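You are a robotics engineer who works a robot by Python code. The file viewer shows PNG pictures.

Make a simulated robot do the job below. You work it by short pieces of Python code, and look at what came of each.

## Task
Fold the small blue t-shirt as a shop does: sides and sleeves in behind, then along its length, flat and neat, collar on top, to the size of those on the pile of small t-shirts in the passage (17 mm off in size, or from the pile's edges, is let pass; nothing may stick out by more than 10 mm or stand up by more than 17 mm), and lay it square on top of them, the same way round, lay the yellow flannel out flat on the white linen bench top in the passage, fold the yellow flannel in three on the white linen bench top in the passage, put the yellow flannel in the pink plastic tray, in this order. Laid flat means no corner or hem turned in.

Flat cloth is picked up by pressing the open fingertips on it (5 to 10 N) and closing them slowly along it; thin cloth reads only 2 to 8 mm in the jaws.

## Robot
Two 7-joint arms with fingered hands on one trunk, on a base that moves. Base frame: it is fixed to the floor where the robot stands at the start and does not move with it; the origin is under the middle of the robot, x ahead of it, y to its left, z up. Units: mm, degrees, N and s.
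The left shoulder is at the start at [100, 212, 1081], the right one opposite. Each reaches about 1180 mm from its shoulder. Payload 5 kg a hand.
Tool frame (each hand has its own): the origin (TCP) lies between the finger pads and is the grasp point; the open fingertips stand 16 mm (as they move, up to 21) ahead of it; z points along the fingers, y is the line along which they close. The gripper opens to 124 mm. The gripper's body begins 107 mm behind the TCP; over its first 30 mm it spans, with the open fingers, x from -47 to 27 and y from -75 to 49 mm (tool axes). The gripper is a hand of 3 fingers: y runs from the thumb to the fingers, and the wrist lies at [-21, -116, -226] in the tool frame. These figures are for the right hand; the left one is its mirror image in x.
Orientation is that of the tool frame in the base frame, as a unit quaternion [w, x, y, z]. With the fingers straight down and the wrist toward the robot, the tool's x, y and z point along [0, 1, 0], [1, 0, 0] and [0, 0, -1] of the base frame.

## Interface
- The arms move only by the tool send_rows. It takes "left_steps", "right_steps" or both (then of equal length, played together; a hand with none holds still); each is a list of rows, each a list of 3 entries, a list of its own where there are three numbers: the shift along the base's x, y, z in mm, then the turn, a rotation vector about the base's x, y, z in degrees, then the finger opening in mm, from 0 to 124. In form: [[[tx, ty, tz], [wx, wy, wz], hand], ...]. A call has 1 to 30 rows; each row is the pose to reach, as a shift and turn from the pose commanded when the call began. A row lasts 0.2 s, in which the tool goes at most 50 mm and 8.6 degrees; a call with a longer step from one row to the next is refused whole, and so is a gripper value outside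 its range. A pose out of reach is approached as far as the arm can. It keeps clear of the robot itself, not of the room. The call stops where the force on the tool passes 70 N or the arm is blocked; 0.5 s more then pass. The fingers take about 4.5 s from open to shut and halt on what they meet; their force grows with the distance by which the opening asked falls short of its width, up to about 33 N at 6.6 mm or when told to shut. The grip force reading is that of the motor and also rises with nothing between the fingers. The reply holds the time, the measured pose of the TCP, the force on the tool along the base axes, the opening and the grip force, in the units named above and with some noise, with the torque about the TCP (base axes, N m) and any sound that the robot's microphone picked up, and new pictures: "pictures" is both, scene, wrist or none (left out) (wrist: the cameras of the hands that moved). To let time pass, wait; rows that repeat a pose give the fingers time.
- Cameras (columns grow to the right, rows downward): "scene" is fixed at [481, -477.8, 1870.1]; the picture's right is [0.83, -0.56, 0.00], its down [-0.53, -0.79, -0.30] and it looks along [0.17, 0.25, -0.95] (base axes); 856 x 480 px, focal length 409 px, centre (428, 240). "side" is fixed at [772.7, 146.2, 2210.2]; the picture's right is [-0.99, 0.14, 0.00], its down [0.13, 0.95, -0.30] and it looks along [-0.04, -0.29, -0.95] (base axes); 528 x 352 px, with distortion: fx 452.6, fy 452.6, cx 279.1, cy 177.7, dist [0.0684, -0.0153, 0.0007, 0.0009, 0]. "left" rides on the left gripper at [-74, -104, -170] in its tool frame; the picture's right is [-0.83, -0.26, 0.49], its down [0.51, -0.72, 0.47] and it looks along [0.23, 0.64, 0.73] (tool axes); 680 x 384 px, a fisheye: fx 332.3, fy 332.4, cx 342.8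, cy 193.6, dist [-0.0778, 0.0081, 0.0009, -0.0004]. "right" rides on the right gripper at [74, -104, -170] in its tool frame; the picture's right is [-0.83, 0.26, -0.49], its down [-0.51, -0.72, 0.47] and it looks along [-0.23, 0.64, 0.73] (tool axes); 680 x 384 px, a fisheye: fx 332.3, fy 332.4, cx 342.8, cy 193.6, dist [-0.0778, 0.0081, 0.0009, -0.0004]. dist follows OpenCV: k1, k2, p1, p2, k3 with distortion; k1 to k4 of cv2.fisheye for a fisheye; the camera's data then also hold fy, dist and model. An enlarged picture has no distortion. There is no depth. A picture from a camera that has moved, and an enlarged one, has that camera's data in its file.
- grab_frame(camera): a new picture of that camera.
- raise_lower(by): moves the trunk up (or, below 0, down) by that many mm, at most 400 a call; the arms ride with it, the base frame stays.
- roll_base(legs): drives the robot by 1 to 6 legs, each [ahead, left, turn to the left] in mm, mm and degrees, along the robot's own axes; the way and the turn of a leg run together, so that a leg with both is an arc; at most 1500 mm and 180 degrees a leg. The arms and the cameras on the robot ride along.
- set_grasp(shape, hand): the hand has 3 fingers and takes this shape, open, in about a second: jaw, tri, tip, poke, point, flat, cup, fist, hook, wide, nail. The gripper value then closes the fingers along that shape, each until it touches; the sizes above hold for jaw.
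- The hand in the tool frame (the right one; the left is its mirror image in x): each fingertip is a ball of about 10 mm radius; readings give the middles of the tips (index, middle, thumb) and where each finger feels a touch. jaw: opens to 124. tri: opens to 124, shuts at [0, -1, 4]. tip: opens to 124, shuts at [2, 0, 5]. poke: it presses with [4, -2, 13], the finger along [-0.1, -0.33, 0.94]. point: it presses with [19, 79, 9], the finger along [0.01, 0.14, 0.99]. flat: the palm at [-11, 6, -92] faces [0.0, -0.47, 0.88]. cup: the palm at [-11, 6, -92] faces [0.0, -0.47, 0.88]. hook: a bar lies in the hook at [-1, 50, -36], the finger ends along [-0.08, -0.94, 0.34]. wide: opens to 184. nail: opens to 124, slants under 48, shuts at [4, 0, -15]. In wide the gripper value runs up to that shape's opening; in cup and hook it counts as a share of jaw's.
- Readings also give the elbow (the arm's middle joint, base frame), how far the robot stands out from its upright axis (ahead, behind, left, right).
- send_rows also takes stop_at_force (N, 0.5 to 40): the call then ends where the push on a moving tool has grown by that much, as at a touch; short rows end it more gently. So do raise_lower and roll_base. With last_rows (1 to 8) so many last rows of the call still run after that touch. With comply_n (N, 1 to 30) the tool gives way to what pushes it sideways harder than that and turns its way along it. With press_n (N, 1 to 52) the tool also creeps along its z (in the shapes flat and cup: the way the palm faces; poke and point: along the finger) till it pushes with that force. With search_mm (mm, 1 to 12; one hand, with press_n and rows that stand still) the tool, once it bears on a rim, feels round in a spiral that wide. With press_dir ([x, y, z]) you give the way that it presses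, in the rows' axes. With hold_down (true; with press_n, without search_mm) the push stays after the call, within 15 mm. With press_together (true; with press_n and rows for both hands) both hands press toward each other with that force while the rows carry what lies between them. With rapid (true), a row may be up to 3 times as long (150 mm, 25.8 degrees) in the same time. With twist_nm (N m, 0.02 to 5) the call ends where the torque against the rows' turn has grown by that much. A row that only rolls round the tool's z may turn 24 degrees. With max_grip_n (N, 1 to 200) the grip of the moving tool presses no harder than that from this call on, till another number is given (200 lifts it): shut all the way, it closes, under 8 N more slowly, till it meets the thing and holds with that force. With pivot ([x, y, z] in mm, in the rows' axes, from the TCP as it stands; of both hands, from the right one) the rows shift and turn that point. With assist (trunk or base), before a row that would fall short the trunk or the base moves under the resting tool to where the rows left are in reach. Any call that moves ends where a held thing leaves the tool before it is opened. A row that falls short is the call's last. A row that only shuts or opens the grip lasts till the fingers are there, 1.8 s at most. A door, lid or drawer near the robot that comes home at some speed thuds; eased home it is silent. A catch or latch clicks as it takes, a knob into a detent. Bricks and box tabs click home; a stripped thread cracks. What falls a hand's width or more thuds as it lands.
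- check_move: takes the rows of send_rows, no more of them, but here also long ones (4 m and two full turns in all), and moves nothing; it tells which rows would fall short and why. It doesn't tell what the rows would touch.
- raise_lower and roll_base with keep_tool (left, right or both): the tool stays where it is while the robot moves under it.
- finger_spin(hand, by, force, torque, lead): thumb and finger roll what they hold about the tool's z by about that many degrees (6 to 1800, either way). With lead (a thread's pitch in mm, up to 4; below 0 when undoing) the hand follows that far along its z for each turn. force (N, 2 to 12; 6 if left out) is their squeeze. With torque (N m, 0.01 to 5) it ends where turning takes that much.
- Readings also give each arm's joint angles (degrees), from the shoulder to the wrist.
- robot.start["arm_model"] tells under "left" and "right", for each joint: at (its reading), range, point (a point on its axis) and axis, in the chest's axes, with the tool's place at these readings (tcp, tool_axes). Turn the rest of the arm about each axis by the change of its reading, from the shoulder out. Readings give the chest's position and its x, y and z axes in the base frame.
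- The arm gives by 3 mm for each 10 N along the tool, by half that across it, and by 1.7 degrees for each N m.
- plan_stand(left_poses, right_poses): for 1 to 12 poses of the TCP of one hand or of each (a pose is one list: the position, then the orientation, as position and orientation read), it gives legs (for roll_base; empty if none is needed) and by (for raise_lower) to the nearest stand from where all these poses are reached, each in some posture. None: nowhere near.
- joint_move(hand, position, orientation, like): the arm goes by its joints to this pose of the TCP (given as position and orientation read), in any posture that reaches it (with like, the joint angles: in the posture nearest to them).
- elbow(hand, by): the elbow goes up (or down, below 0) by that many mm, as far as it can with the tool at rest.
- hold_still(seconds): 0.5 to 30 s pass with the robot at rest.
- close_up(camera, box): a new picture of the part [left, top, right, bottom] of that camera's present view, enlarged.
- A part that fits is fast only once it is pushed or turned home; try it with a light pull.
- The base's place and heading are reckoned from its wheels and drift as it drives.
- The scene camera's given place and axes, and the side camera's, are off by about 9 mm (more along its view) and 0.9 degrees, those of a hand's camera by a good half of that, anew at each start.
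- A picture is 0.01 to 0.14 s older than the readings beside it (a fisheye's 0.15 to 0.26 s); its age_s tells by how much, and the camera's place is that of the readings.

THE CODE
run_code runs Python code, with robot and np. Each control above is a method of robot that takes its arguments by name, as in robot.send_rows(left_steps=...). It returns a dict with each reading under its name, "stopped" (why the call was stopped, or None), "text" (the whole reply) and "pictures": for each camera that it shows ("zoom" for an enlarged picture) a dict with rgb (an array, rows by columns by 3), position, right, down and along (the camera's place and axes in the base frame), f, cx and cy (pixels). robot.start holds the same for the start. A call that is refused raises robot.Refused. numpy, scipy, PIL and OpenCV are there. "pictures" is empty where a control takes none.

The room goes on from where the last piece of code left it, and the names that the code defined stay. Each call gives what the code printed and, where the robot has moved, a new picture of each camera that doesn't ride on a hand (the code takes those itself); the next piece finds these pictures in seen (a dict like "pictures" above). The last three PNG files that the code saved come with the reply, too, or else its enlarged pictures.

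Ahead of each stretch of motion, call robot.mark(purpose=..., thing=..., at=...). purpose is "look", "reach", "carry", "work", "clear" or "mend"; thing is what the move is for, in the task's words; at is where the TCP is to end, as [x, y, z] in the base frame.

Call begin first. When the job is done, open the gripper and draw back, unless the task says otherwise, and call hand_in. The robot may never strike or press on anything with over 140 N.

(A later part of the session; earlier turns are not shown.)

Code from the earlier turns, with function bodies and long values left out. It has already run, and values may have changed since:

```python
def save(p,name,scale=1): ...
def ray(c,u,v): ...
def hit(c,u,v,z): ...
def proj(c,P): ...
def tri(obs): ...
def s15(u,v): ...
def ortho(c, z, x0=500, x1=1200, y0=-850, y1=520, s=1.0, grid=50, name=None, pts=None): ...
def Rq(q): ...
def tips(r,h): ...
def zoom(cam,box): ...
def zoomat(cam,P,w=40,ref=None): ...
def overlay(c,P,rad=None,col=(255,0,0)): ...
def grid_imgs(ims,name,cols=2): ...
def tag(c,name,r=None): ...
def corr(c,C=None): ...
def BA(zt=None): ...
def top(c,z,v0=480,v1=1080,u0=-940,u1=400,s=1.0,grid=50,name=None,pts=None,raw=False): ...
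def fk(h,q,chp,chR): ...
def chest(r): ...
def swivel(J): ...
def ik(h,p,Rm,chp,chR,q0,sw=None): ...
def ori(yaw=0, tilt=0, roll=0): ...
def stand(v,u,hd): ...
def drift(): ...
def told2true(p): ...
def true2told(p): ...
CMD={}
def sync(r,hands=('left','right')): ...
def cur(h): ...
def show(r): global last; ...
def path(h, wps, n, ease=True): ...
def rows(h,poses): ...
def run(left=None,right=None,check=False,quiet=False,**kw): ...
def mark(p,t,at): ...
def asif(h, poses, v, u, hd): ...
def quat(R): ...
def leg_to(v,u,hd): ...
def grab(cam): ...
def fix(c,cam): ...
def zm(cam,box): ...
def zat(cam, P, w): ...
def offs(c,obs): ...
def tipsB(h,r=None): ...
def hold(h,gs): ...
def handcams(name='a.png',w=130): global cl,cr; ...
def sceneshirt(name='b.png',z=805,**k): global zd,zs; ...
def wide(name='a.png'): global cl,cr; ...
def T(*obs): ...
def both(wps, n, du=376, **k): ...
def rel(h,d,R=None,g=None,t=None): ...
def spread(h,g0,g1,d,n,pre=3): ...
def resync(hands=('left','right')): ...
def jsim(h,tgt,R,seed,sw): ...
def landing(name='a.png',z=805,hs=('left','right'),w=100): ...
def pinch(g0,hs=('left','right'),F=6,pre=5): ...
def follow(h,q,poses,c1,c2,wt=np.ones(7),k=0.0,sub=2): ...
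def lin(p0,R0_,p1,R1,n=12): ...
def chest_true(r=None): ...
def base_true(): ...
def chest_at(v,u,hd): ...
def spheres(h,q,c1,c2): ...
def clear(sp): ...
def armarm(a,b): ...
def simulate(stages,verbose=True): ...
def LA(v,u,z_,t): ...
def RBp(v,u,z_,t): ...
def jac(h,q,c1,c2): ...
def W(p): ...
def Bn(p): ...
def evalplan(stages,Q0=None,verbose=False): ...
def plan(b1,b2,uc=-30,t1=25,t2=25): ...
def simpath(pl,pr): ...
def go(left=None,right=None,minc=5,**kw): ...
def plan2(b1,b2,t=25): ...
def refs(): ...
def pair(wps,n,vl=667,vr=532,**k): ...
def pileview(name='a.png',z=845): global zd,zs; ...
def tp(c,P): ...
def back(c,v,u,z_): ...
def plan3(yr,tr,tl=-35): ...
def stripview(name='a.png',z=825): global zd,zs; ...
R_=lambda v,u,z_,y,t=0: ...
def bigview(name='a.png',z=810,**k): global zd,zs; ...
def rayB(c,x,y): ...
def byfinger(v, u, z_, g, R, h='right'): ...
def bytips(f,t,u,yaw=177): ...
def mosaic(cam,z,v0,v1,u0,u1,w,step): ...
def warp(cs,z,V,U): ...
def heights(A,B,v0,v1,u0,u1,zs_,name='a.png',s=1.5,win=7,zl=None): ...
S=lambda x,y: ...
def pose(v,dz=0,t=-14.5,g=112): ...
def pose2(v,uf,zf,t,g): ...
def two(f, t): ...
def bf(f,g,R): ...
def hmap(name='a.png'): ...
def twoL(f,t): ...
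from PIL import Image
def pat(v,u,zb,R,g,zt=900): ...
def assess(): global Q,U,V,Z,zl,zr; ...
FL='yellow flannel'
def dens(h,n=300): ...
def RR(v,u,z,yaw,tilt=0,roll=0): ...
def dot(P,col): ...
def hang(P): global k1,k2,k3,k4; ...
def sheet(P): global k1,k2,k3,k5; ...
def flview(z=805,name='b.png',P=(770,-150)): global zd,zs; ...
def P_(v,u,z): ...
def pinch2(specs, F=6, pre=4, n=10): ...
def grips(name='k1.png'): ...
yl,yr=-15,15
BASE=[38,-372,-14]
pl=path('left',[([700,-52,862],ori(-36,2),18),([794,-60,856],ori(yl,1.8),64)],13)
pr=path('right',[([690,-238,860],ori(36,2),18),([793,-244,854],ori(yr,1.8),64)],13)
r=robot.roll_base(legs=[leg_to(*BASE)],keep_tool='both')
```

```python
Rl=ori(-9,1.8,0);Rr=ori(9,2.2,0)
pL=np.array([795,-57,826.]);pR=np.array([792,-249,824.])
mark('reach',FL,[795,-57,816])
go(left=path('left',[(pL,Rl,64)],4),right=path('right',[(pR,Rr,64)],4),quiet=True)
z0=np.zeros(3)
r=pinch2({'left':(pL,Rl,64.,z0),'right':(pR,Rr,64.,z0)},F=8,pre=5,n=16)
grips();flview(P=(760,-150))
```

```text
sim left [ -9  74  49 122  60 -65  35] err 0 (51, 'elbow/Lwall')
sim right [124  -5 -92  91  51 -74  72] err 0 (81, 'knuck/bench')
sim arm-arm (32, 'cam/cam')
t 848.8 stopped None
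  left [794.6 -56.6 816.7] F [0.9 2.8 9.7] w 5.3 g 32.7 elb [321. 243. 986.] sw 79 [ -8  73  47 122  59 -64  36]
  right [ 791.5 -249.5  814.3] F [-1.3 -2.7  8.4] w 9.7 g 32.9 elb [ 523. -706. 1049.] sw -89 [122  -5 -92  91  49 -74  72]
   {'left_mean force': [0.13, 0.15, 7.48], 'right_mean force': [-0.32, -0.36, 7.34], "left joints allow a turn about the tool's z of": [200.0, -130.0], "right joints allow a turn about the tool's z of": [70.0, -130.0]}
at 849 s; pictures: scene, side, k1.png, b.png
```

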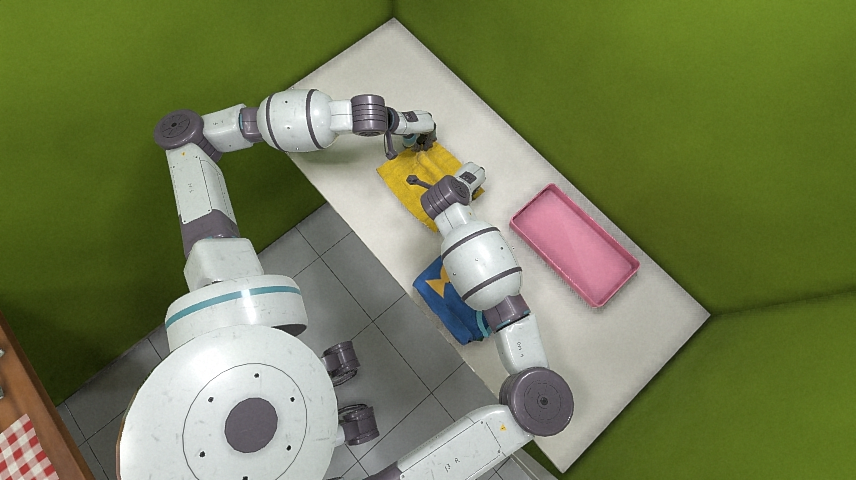

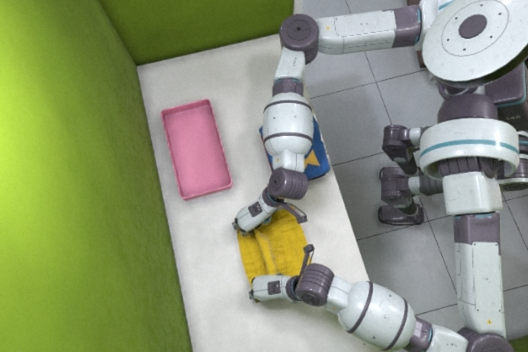

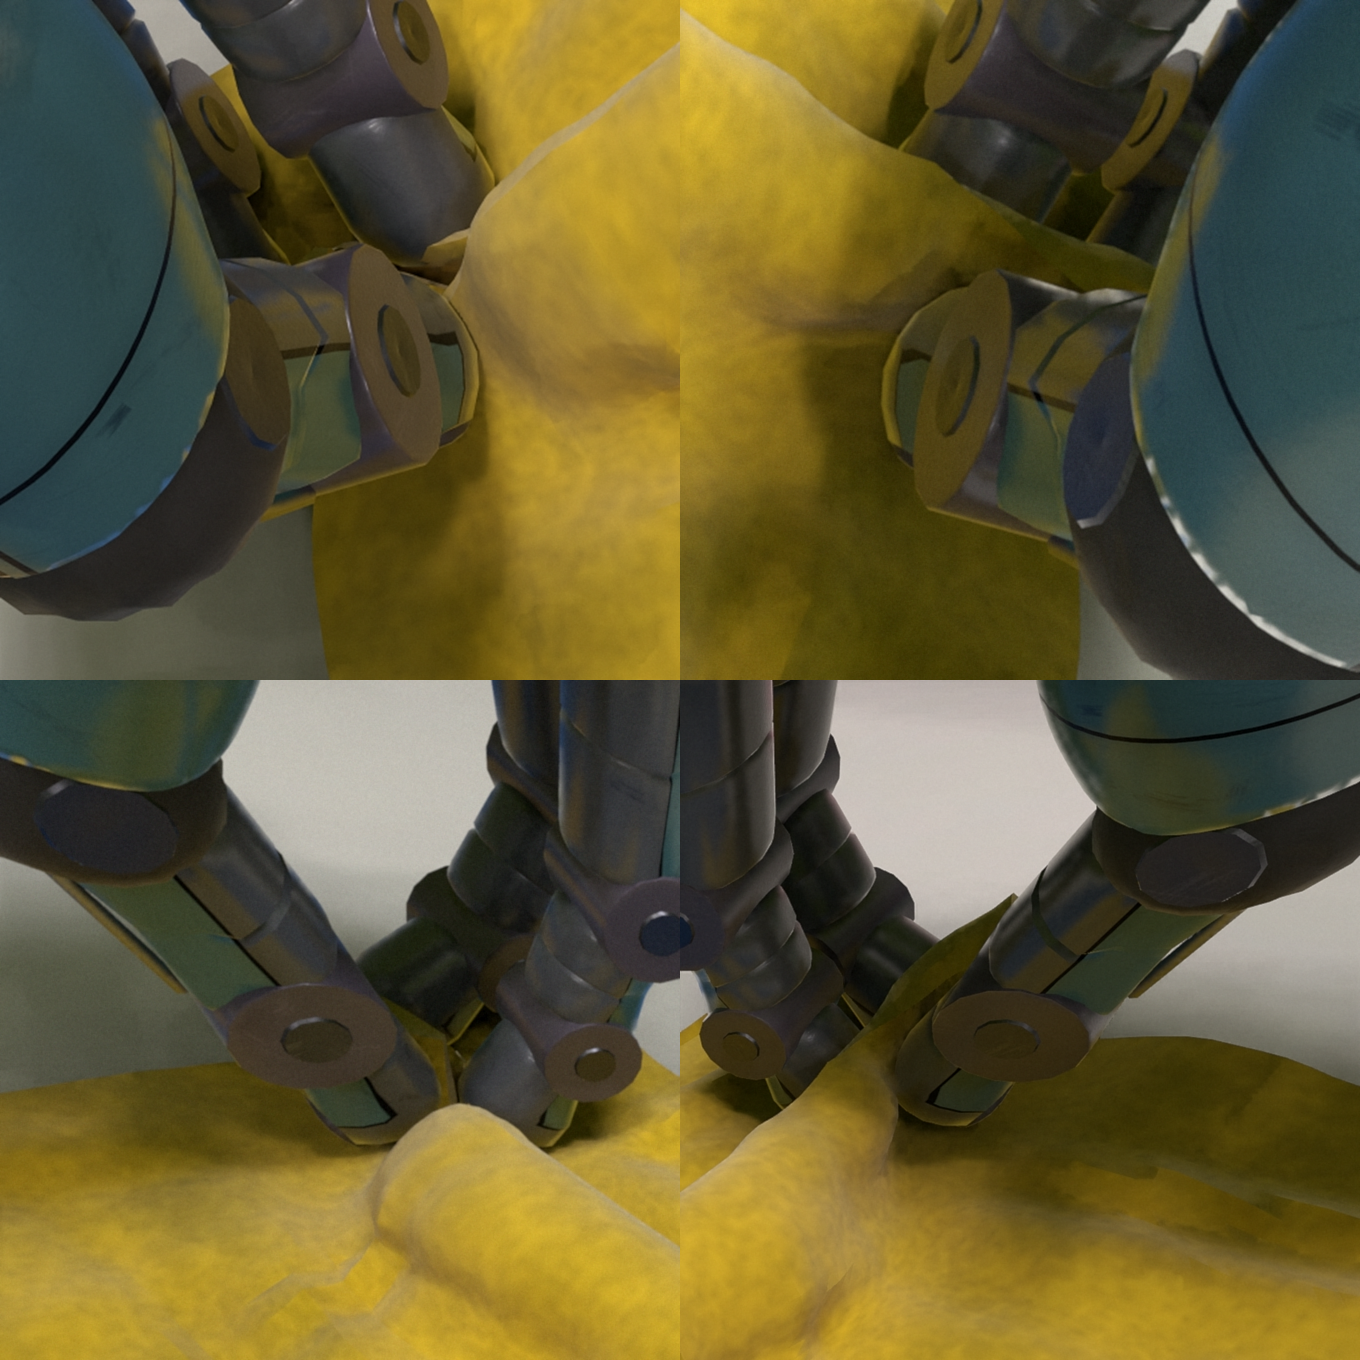

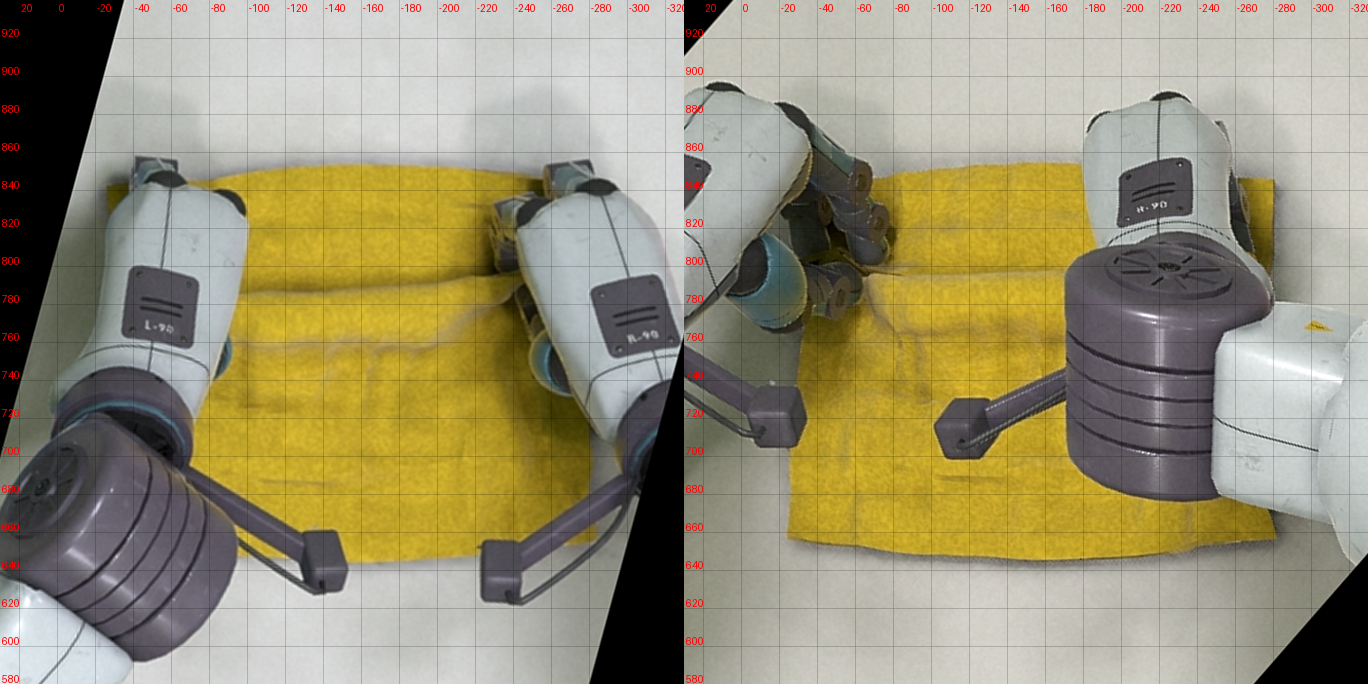

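```python
mark('work',FL,[770,-56,905])
def both(wps,n,yl=-12,yr=12,ul=-56,ur=-250,dv=-3,dz=-2,ease=True):
    pl=path('left',[([v,ul,z],ori(yl,t),g,tt) for v,z,t,g,tt in wps],n,ease=ease);pr=path('right',[([v+dv,ur,z+dz],ori(yr,t),g,tt) for v,z,t,g,tt in wps],n,ease=ease)
    return pl,pr
pl,pr=both([(788,850,-4,0,1),(770,905,-18,0,2.6)],10,yl=-18,yr=18)
simpath(pl,pr)
r=go(left=pl,right=pr)
sheet([790,-150,850])
```

```text
left [ -6  85  54 113  84 -85  22] err 0 (52, 'elbow/Lwall') elb [ 388.  231. 1060.]
right [129  -9 -84  78  77 -83  49] err 0 (76, 'knuck/bench') elb [ 528. -671. 1106.]
arm-arm (34, 'cam/cam')
sim left [ -6  85  54 113  84 -85  22] err 0 (52, 'elbow/Lwall')
sim right [129  -9 -84  78  77 -83  49] err 0 (76, 'knuck/bench')
sim arm-arm (34, 'cam/cam')
t 851.3 stopped None
  left [770.4 -57.1 900.4] F [-0.4 -0.6 -0.4] w 0.2 g 33.1 elb [ 389.  231. 1057.] sw 80 [ -5  85  53 113  84 -85  22]
  right [ 766.9 -248.   897.6] F [-0.6  0.8 -1.8] w 3.2 g 32.8 elb [ 528. -671. 1121.] sw -91 [131  -9 -87  78  80 -81  49]
   {"left joints allow a turn about the tool's z of": [180.0, -170.0], "right joints allow a turn about the tool's z of": [60.0, -100.0]}
at 852 s; pictures: scene, side, k1.png, k2.png, k3.png
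```

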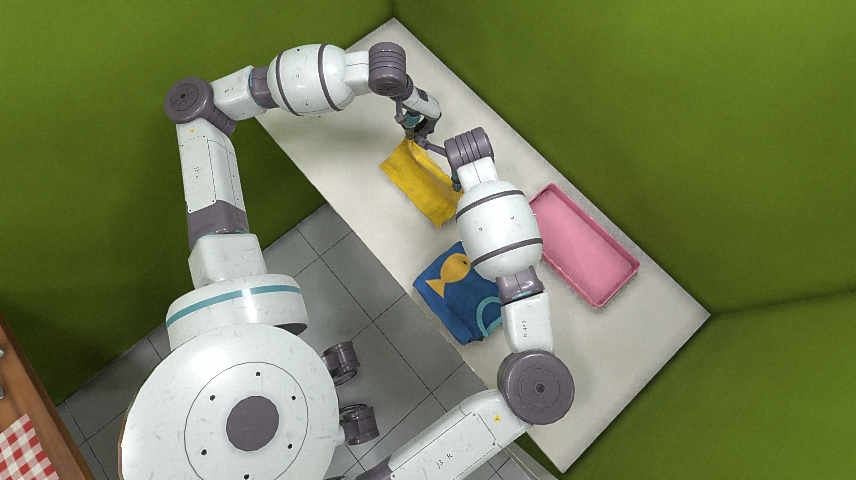

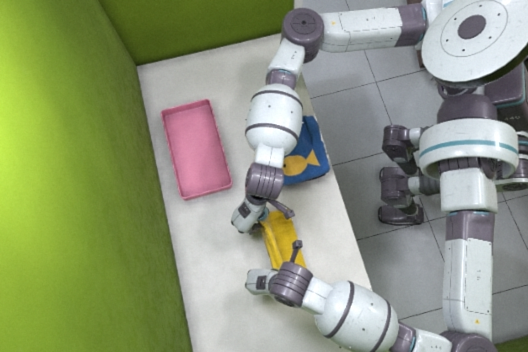

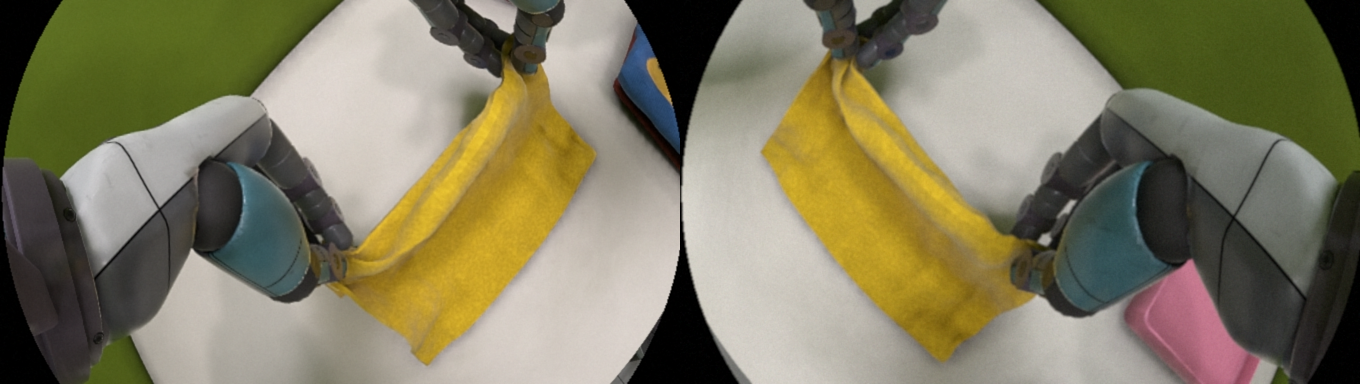

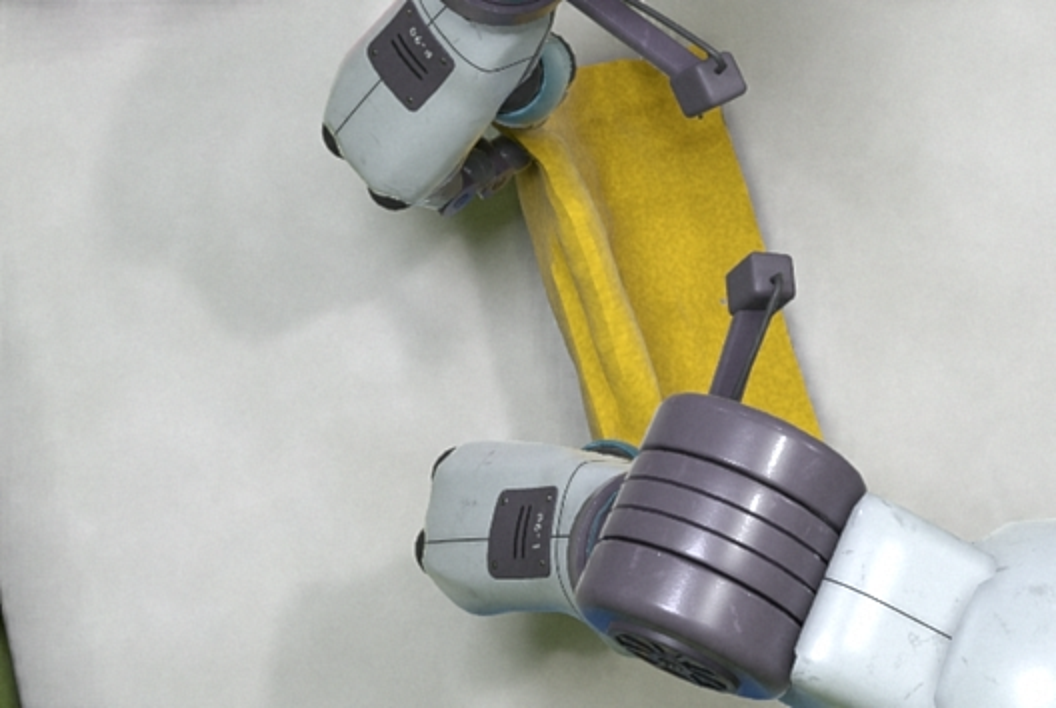

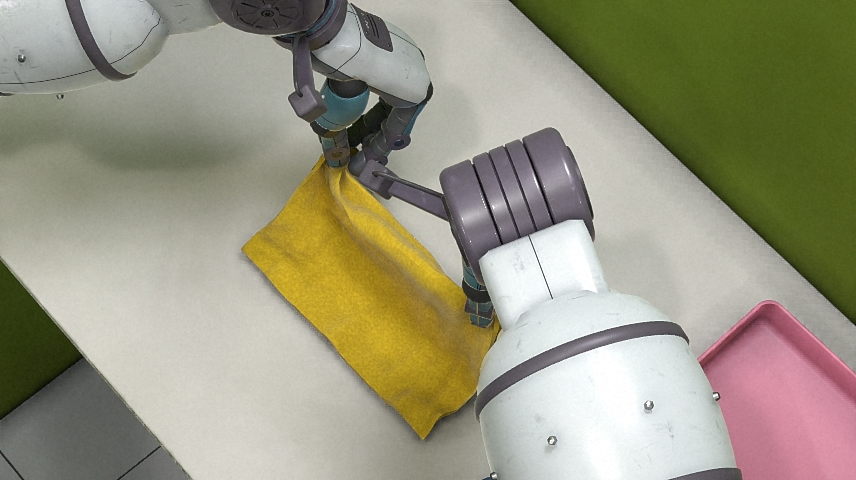

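```python
pl,pr=both([(780,876,-18,0,0.9),(802,858,-18,0,1.7),(828,840,-18,0,2.5),(848,829,-18,0,3.2)],13,yl=-18,yr=18,ul=-54,ur=-254)
simpath(pl,pr)
mark('work',FL,pl[-1][0])
r=go(left=pl,right=pr)
sheet([790,-150,820]);flview(P=(760,-150))
```

```text
left [-12  94  46 102  86 -69  19] err 0 (63, 'elbow/Lwall') elb [ 438.  209. 1102.]
right [126 -14 -90  63  78 -75  39] err 0 (74, 'knuck/bench') elb [ 534. -631. 1079.]
arm-arm (33, 'cam/cam')
sim left [-12  94  46 102  86 -69  19] err 0 (63, 'elbow/Lwall')
sim right [126 -14 -90  63  78 -75  39] err 0 (74, 'knuck/bench')
sim arm-arm (33, 'cam/cam')
t 855.0 stopped None
  left [848.  -55.5 829.6] F [-1.2 -8.3  0.6] w 0.0 g 33.1 elb [ 439.  208. 1104.] sw 94 [-11  94  44 102  86 -69  19]
  right [ 844.8 -252.3  827.5] F [-1.   8.5 -1.5] w 1.3 g 33.3 elb [ 534. -628. 1077.] sw -89 [125 -15 -90  62  78 -75  39]
   {"left joints allow a turn about the tool's z of": [170.0, -180.0], "right joints allow a turn about the tool's z of": [40.0, -60.0]}
at 855 s; pictures: scene, side, k2.png, k3.png, b.png
```

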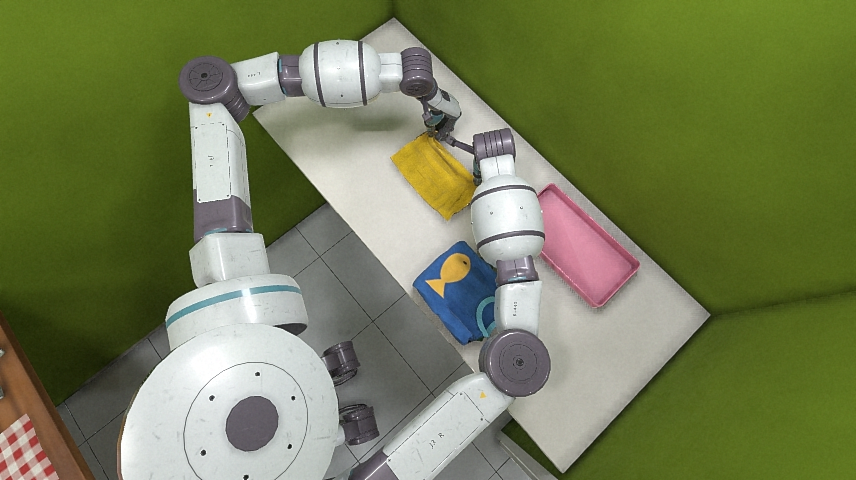

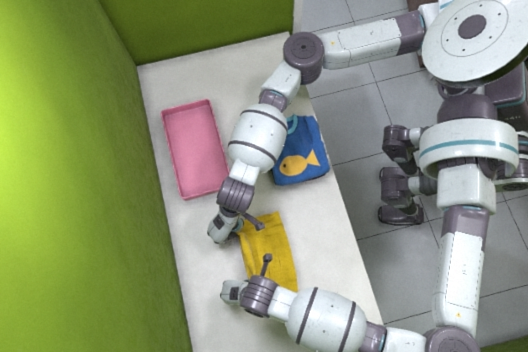

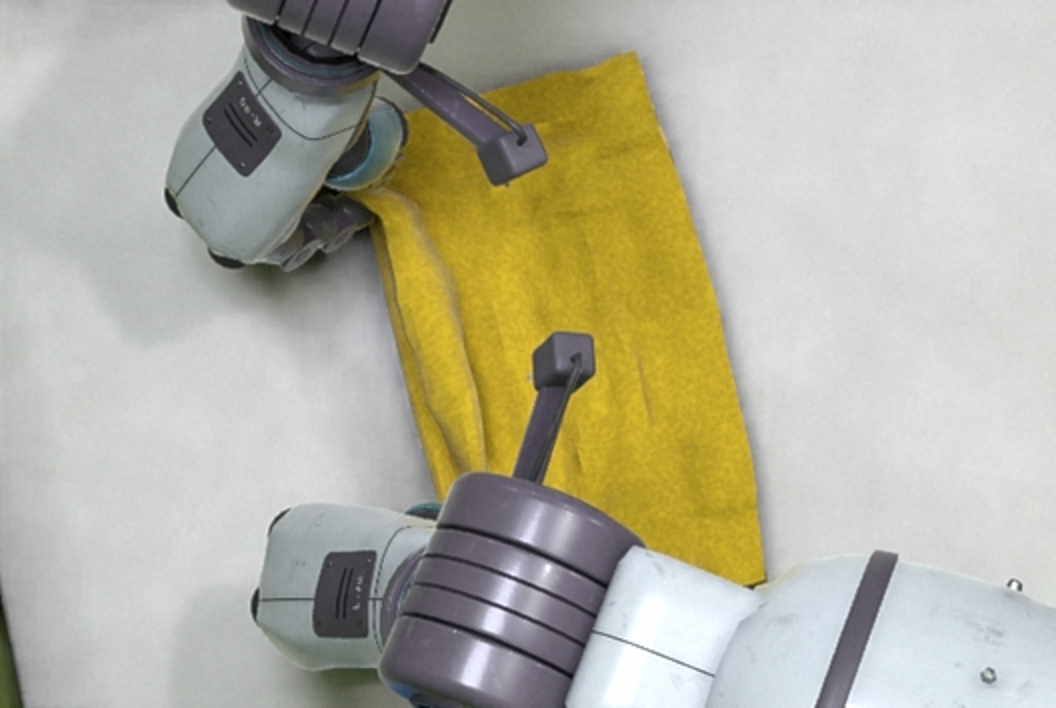

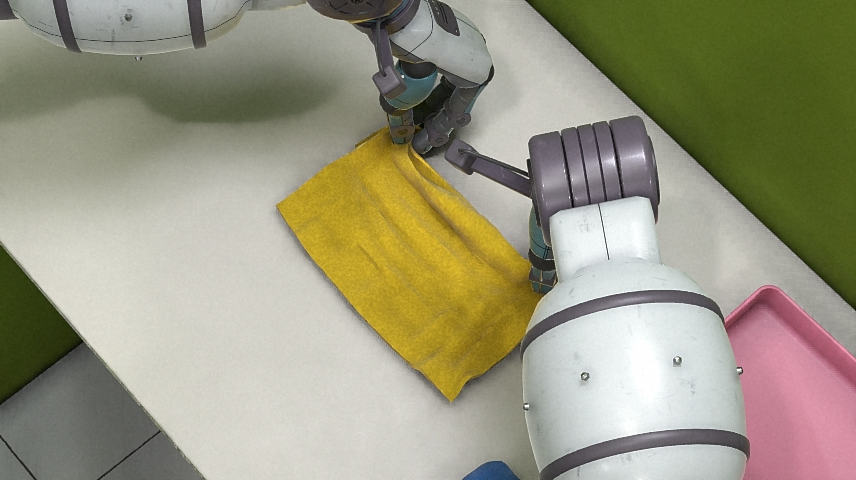

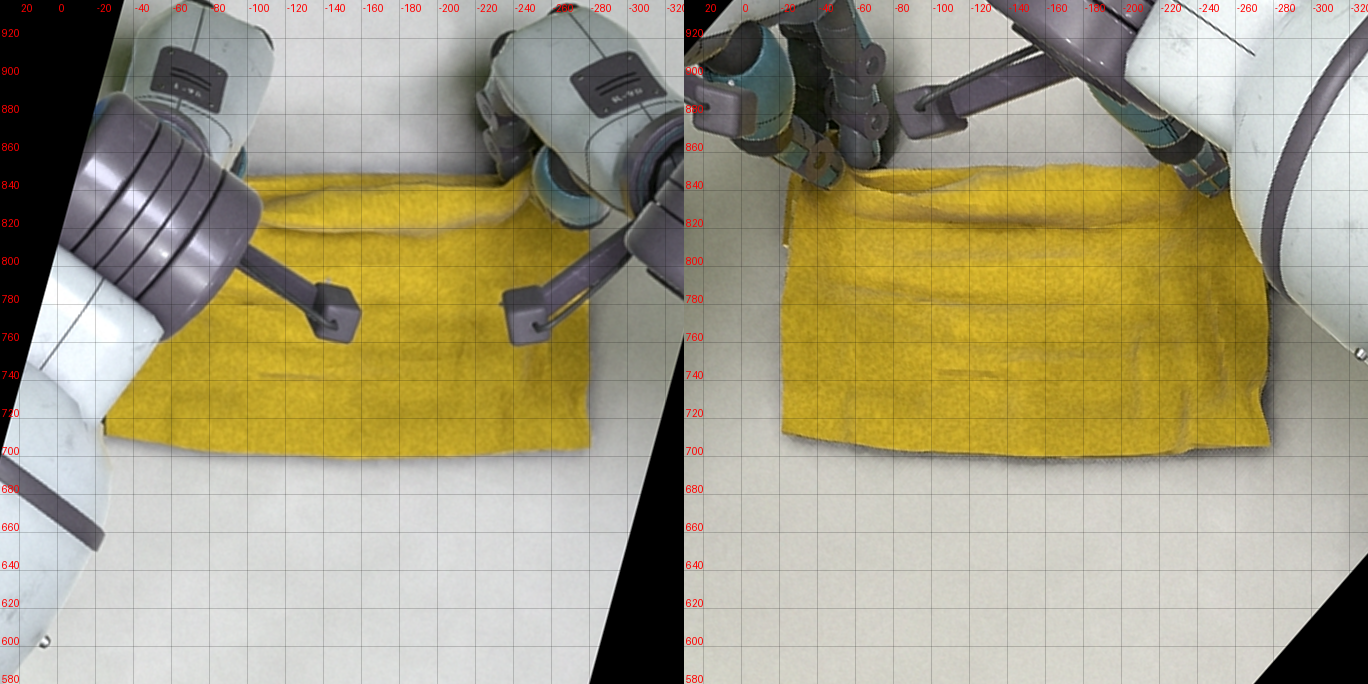

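```python
wps=[(853,830,-17,10,0.5),(864,833,-14,26,1.1),(876,836,-11,42,1.7),(886,840,-8,56,2.3),(888,862,-5,62,3.0),(870,892,-2,62,3.8)]
pl,pr=both(wps,16,yl=-18,yr=18,ul=-56,ur=-251,ease=False)
simpath(pl,pr)
mark('clear',FL,pl[-1][0])
r=go(left=pl,right=pr)
flview(P=(780,-150))
grid_imgs([zat('left',[810,-150,810],150)['rgb'],zat('right',[810,-150,810],150)['rgb']],'k1.png')
```

```text
left [ -6  87  49 107  78 -64  20] err 0 (67, 'elbow/Lwall') elb [ 399.  228. 1067.]
right [129  -9 -89  74  67 -67  49] err 0 (74, 'knuck/bench') elb [ 529. -675. 1107.]
arm-arm (37, 'cam/cam')
sim left [ -6  87  49 107  78 -64  20] err 0 (67, 'elbow/Lwall')
sim right [129  -9 -89  74  67 -67  49] err 0 (74, 'knuck/bench')
sim arm-arm (37, 'cam/cam')
t 859.3 stopped None
  left [869.7 -56.4 891.7] F [-0.4  0.9 -0.5] w 59.5 g 0.0 elb [ 400.  227. 1065.] sw 84 [ -5  87  48 107  78 -64  20]
  right [ 868.  -252.4  889.8] F [-1.2 -0.6 -1.5] w 59.1 g 0.1 elb [ 529. -676. 1108.] sw -91 [130  -9 -89  74  68 -66  48]
   {"left joints allow a turn about the tool's z of": [180.0, -180.0], "right joints allow a turn about the tool's z of": [60.0, -80.0]}
at 859 s; pictures: scene, side, b.png, k1.png
```

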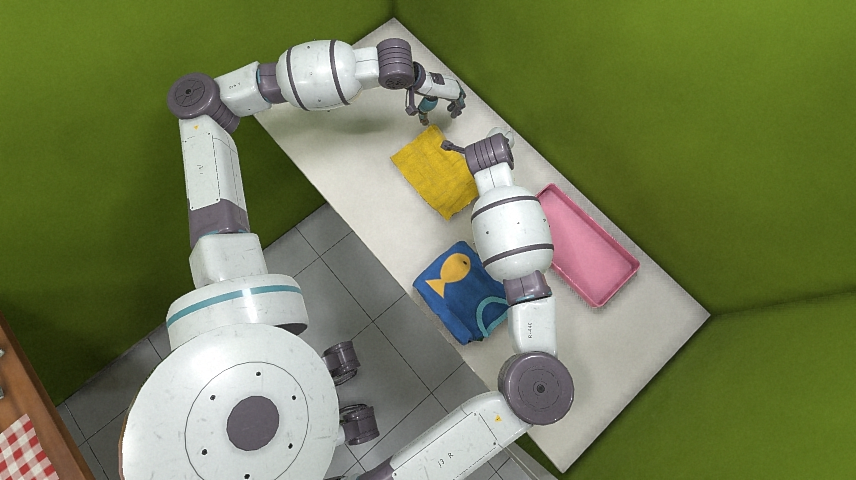

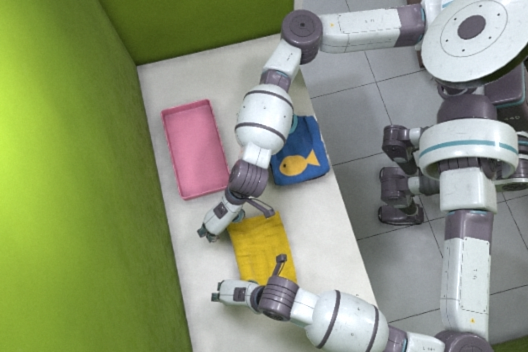

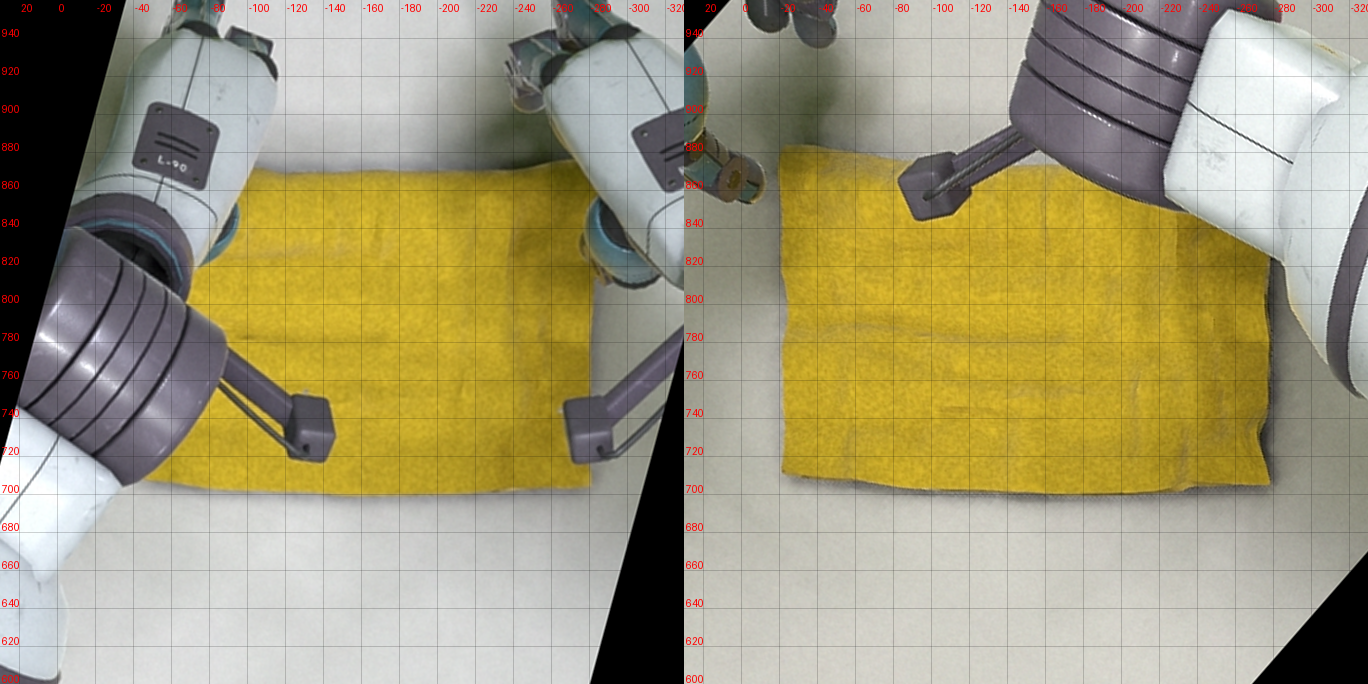

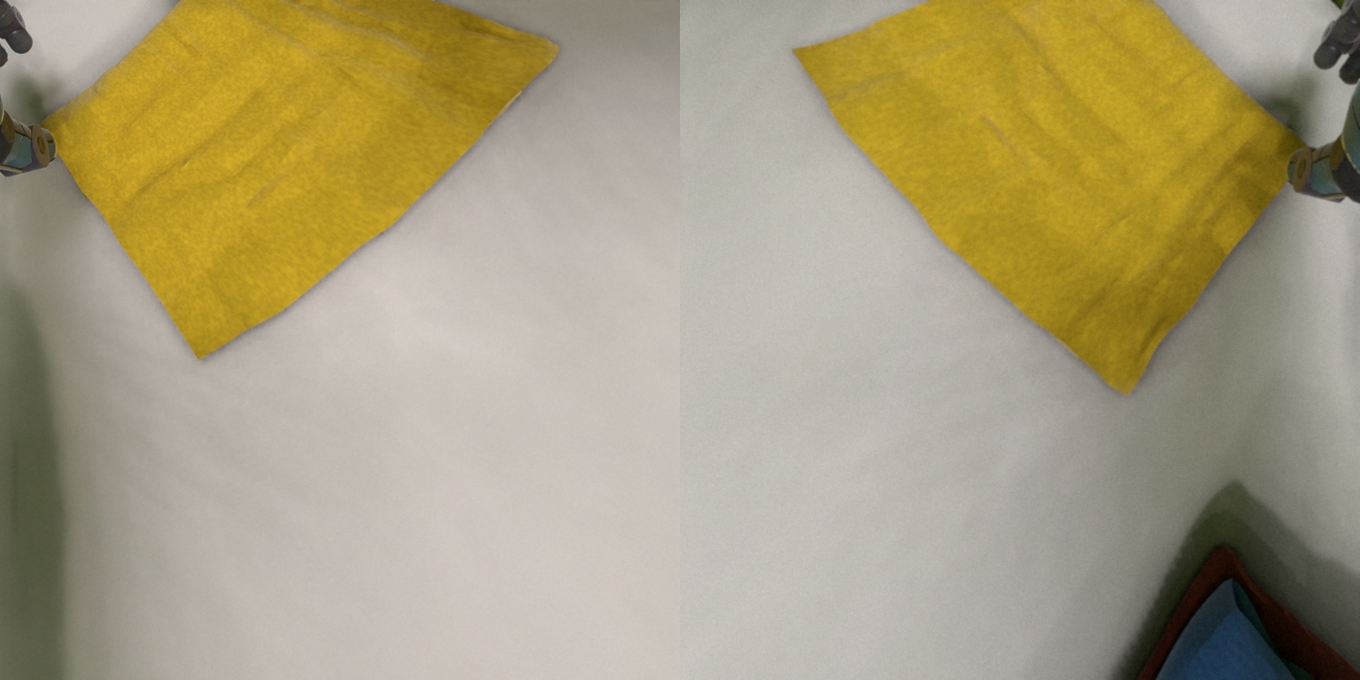

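```python
Rl=ori(-9,3.5,0);Rr=ori(9,4,0)
pL=np.array([786,-56,829.]);pR=np.array([783,-248,827.])
mark('reach',FL,[786,-56,818])
pl=path('left',[([805,-56,868],ori(-11,3),60),(pL,Rl,60)],9);pr=path('right',[([802,-249,866],ori(11,3),60),(pR,Rr,60)],9)
go(left=pl,right=pr,quiet=True)
r=pinch2({'left':(pL,Rl,60.,z0),'right':(pR,Rr,60.,z0)},F=8,pre=5,n=15)
grips();flview(P=(780,-150))
```

```text
sim left [ -7  71  49 124  59 -66  34] err 0 (52, 'elbow/Lwall')
sim right [127  -5 -96  94  51 -71  77] err 0 (84, 'knuck/bench')
sim arm-arm (34, 'cam/cam')
t 870.3 stopped None
  left [786.7 -58.9 817.4] F [-0.7 -4.9  7.8] w 9.5 g 32.9 elb [310. 245. 978.] sw 78 [-10  72  49 124  58 -64  35]
  right [ 783.9 -246.8  816.6] F [0.9 2.8 8.3] w 8.6 g 33.5 elb [ 522. -710. 1053.] sw -90 [123  -5 -93  93  47 -73  75]
   {'left_mean force': [0.56, -0.79, 7.1], 'right_mean force': [0.16, 0.42, 7.34], "left joints allow a turn about the tool's z of": [210.0, -130.0], "right joints allow a turn about the tool's z of": [70.0, -140.0]}
at 870 s; pictures: scene, side, k1.png, b.png
```

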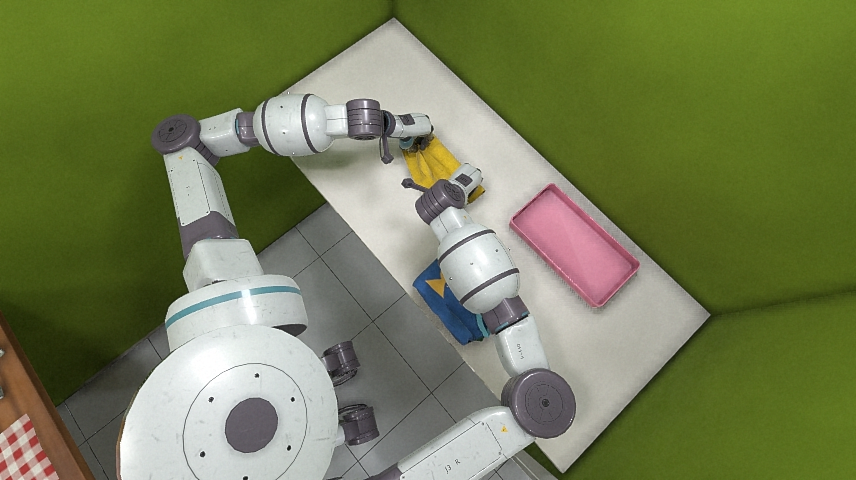

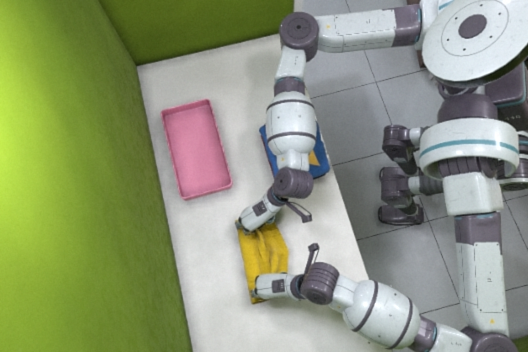

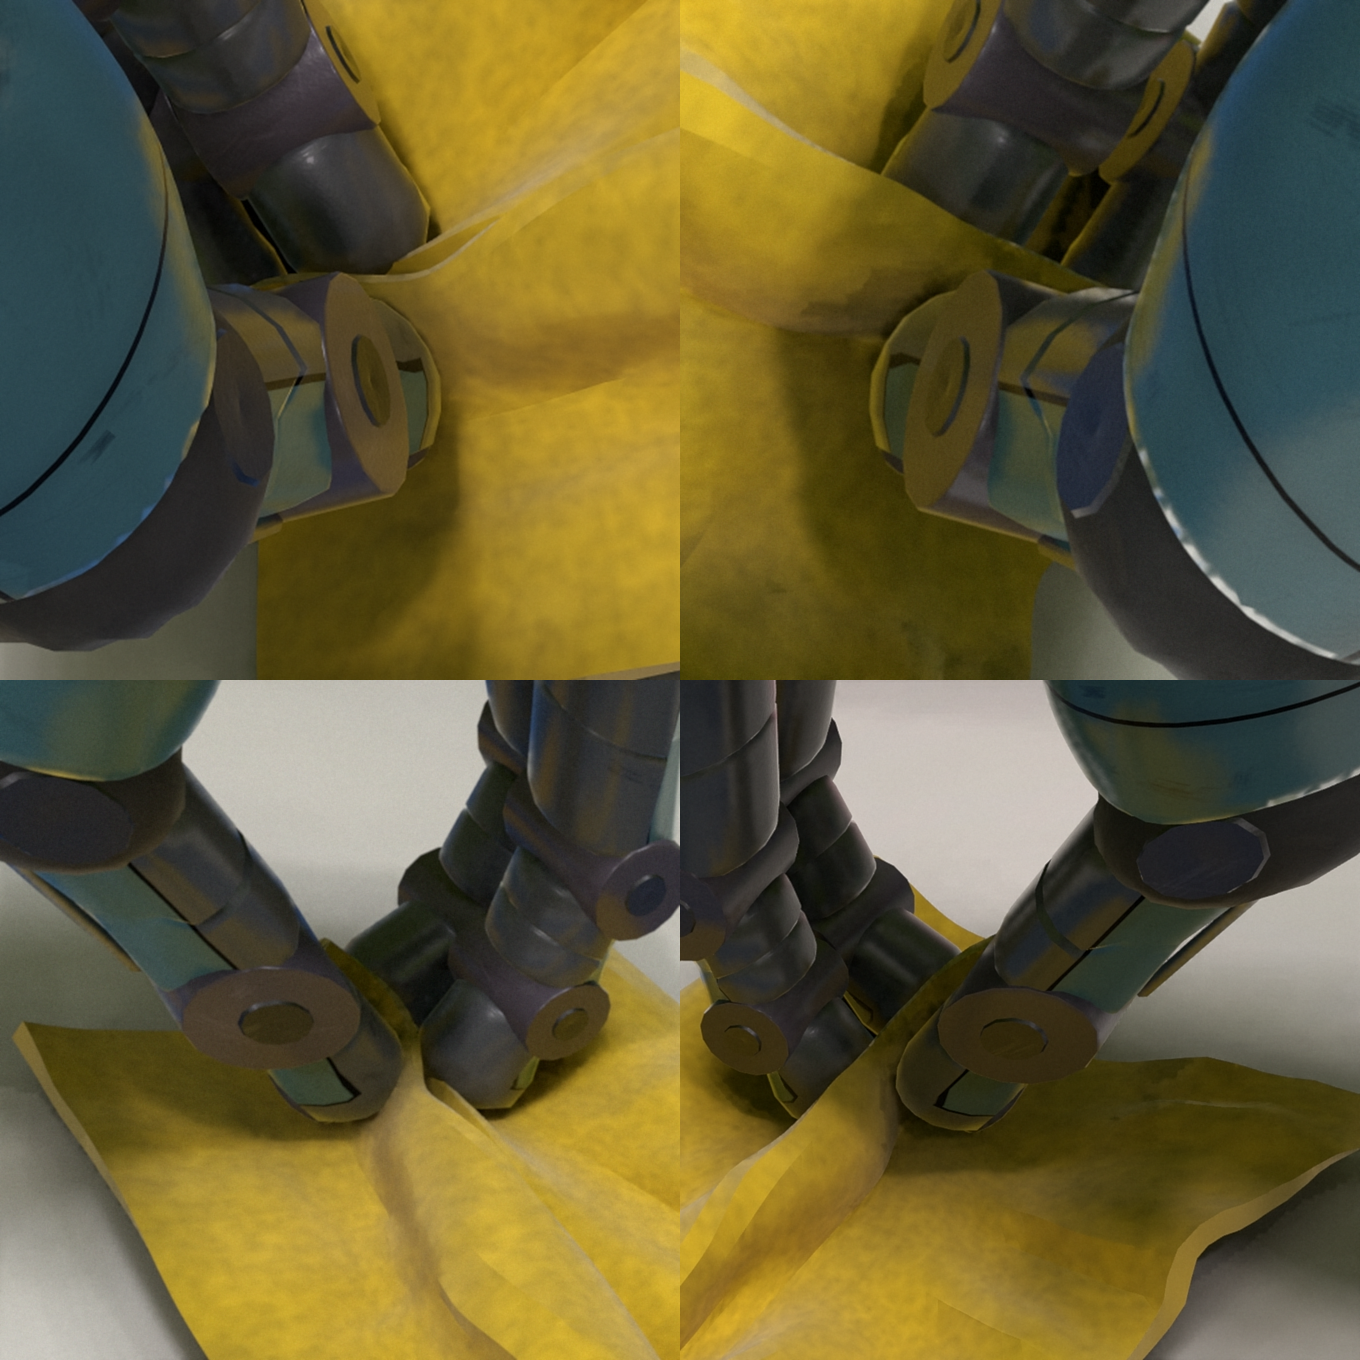

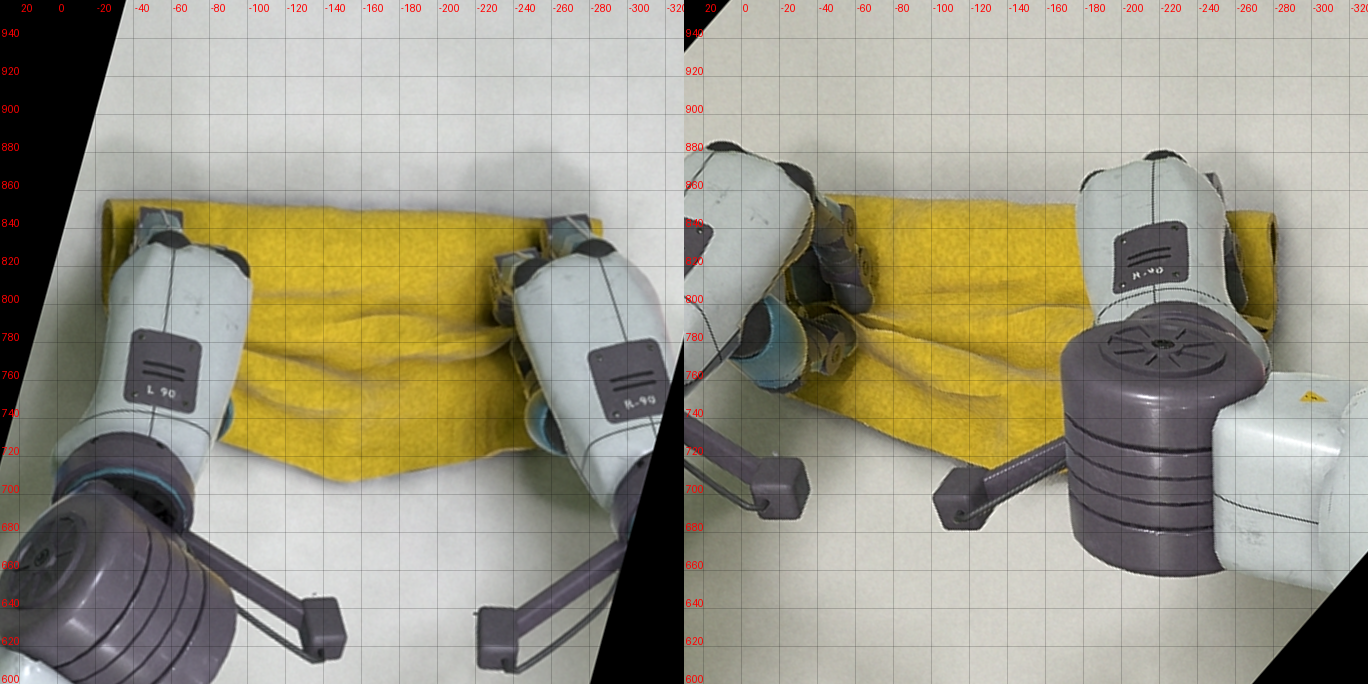

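```python
mark('work',FL,[838,-58,886])
pl,pr=both([(795,846,6,0,1),(818,874,11,0,2),(838,886,15,0,2.8)],11,yl=-12,yr=12,ul=-57.5,ur=-248,dv=-3,dz=-1)
simpath(pl,pr)
r=go(left=pl,right=pr)
k1=zat('left',[820,-170,840],130);k5=zat('right',[820,-130,840],130);k2=zat('side',[820,-120,840],60);k3=zat('scene',[820,-160,840],90)
grid_imgs([k1['rgb'],k5['rgb']],'k1.png');Image.fromarray(k2['rgb']).resize((1056,708),Image.BICUBIC).save('k2.png'); Image.fromarray(k3['rgb']).save('k3.png')
```

```text
left [ -6  72  51 121  57 -57  32] err 0 (51, 'elbow/Lwall') elb [318. 242. 980.]
right [126  -4 -91  92  41 -68  73] err 0 (78, 'knuck/bench') elb [ 519. -720. 1080.]
arm-arm (35, 'cam/cam')
sim left [ -6  72  51 121  57 -57  32] err 0 (51, 'elbow/Lwall')
sim right [126  -4 -91  92  41 -68  73] err 0 (78, 'knuck/bench')
sim arm-arm (35, 'cam/cam')
t 873.6 stopped None
  left [838.5 -54.6 879.3] F [ 0.2 -0.5 -0.9] w 4.2 g 32.7 elb [318. 242. 977.] sw 75 [ -5  72  50 121  56 -57  32]
  right [ 835.2 -248.9  878.8] F [-0.6 -0.2 -1.6] w 7.6 g 32.7 elb [ 521. -719. 1079.] sw -91 [126  -4 -91  92  41 -68  73]
   {"left joints allow a turn about the tool's z of": [200.0, -130.0], "right joints allow a turn about the tool's z of": [80.0, -140.0]}
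at 874 s; pictures: scene, side, k1.png, k2.png, k3.png
```

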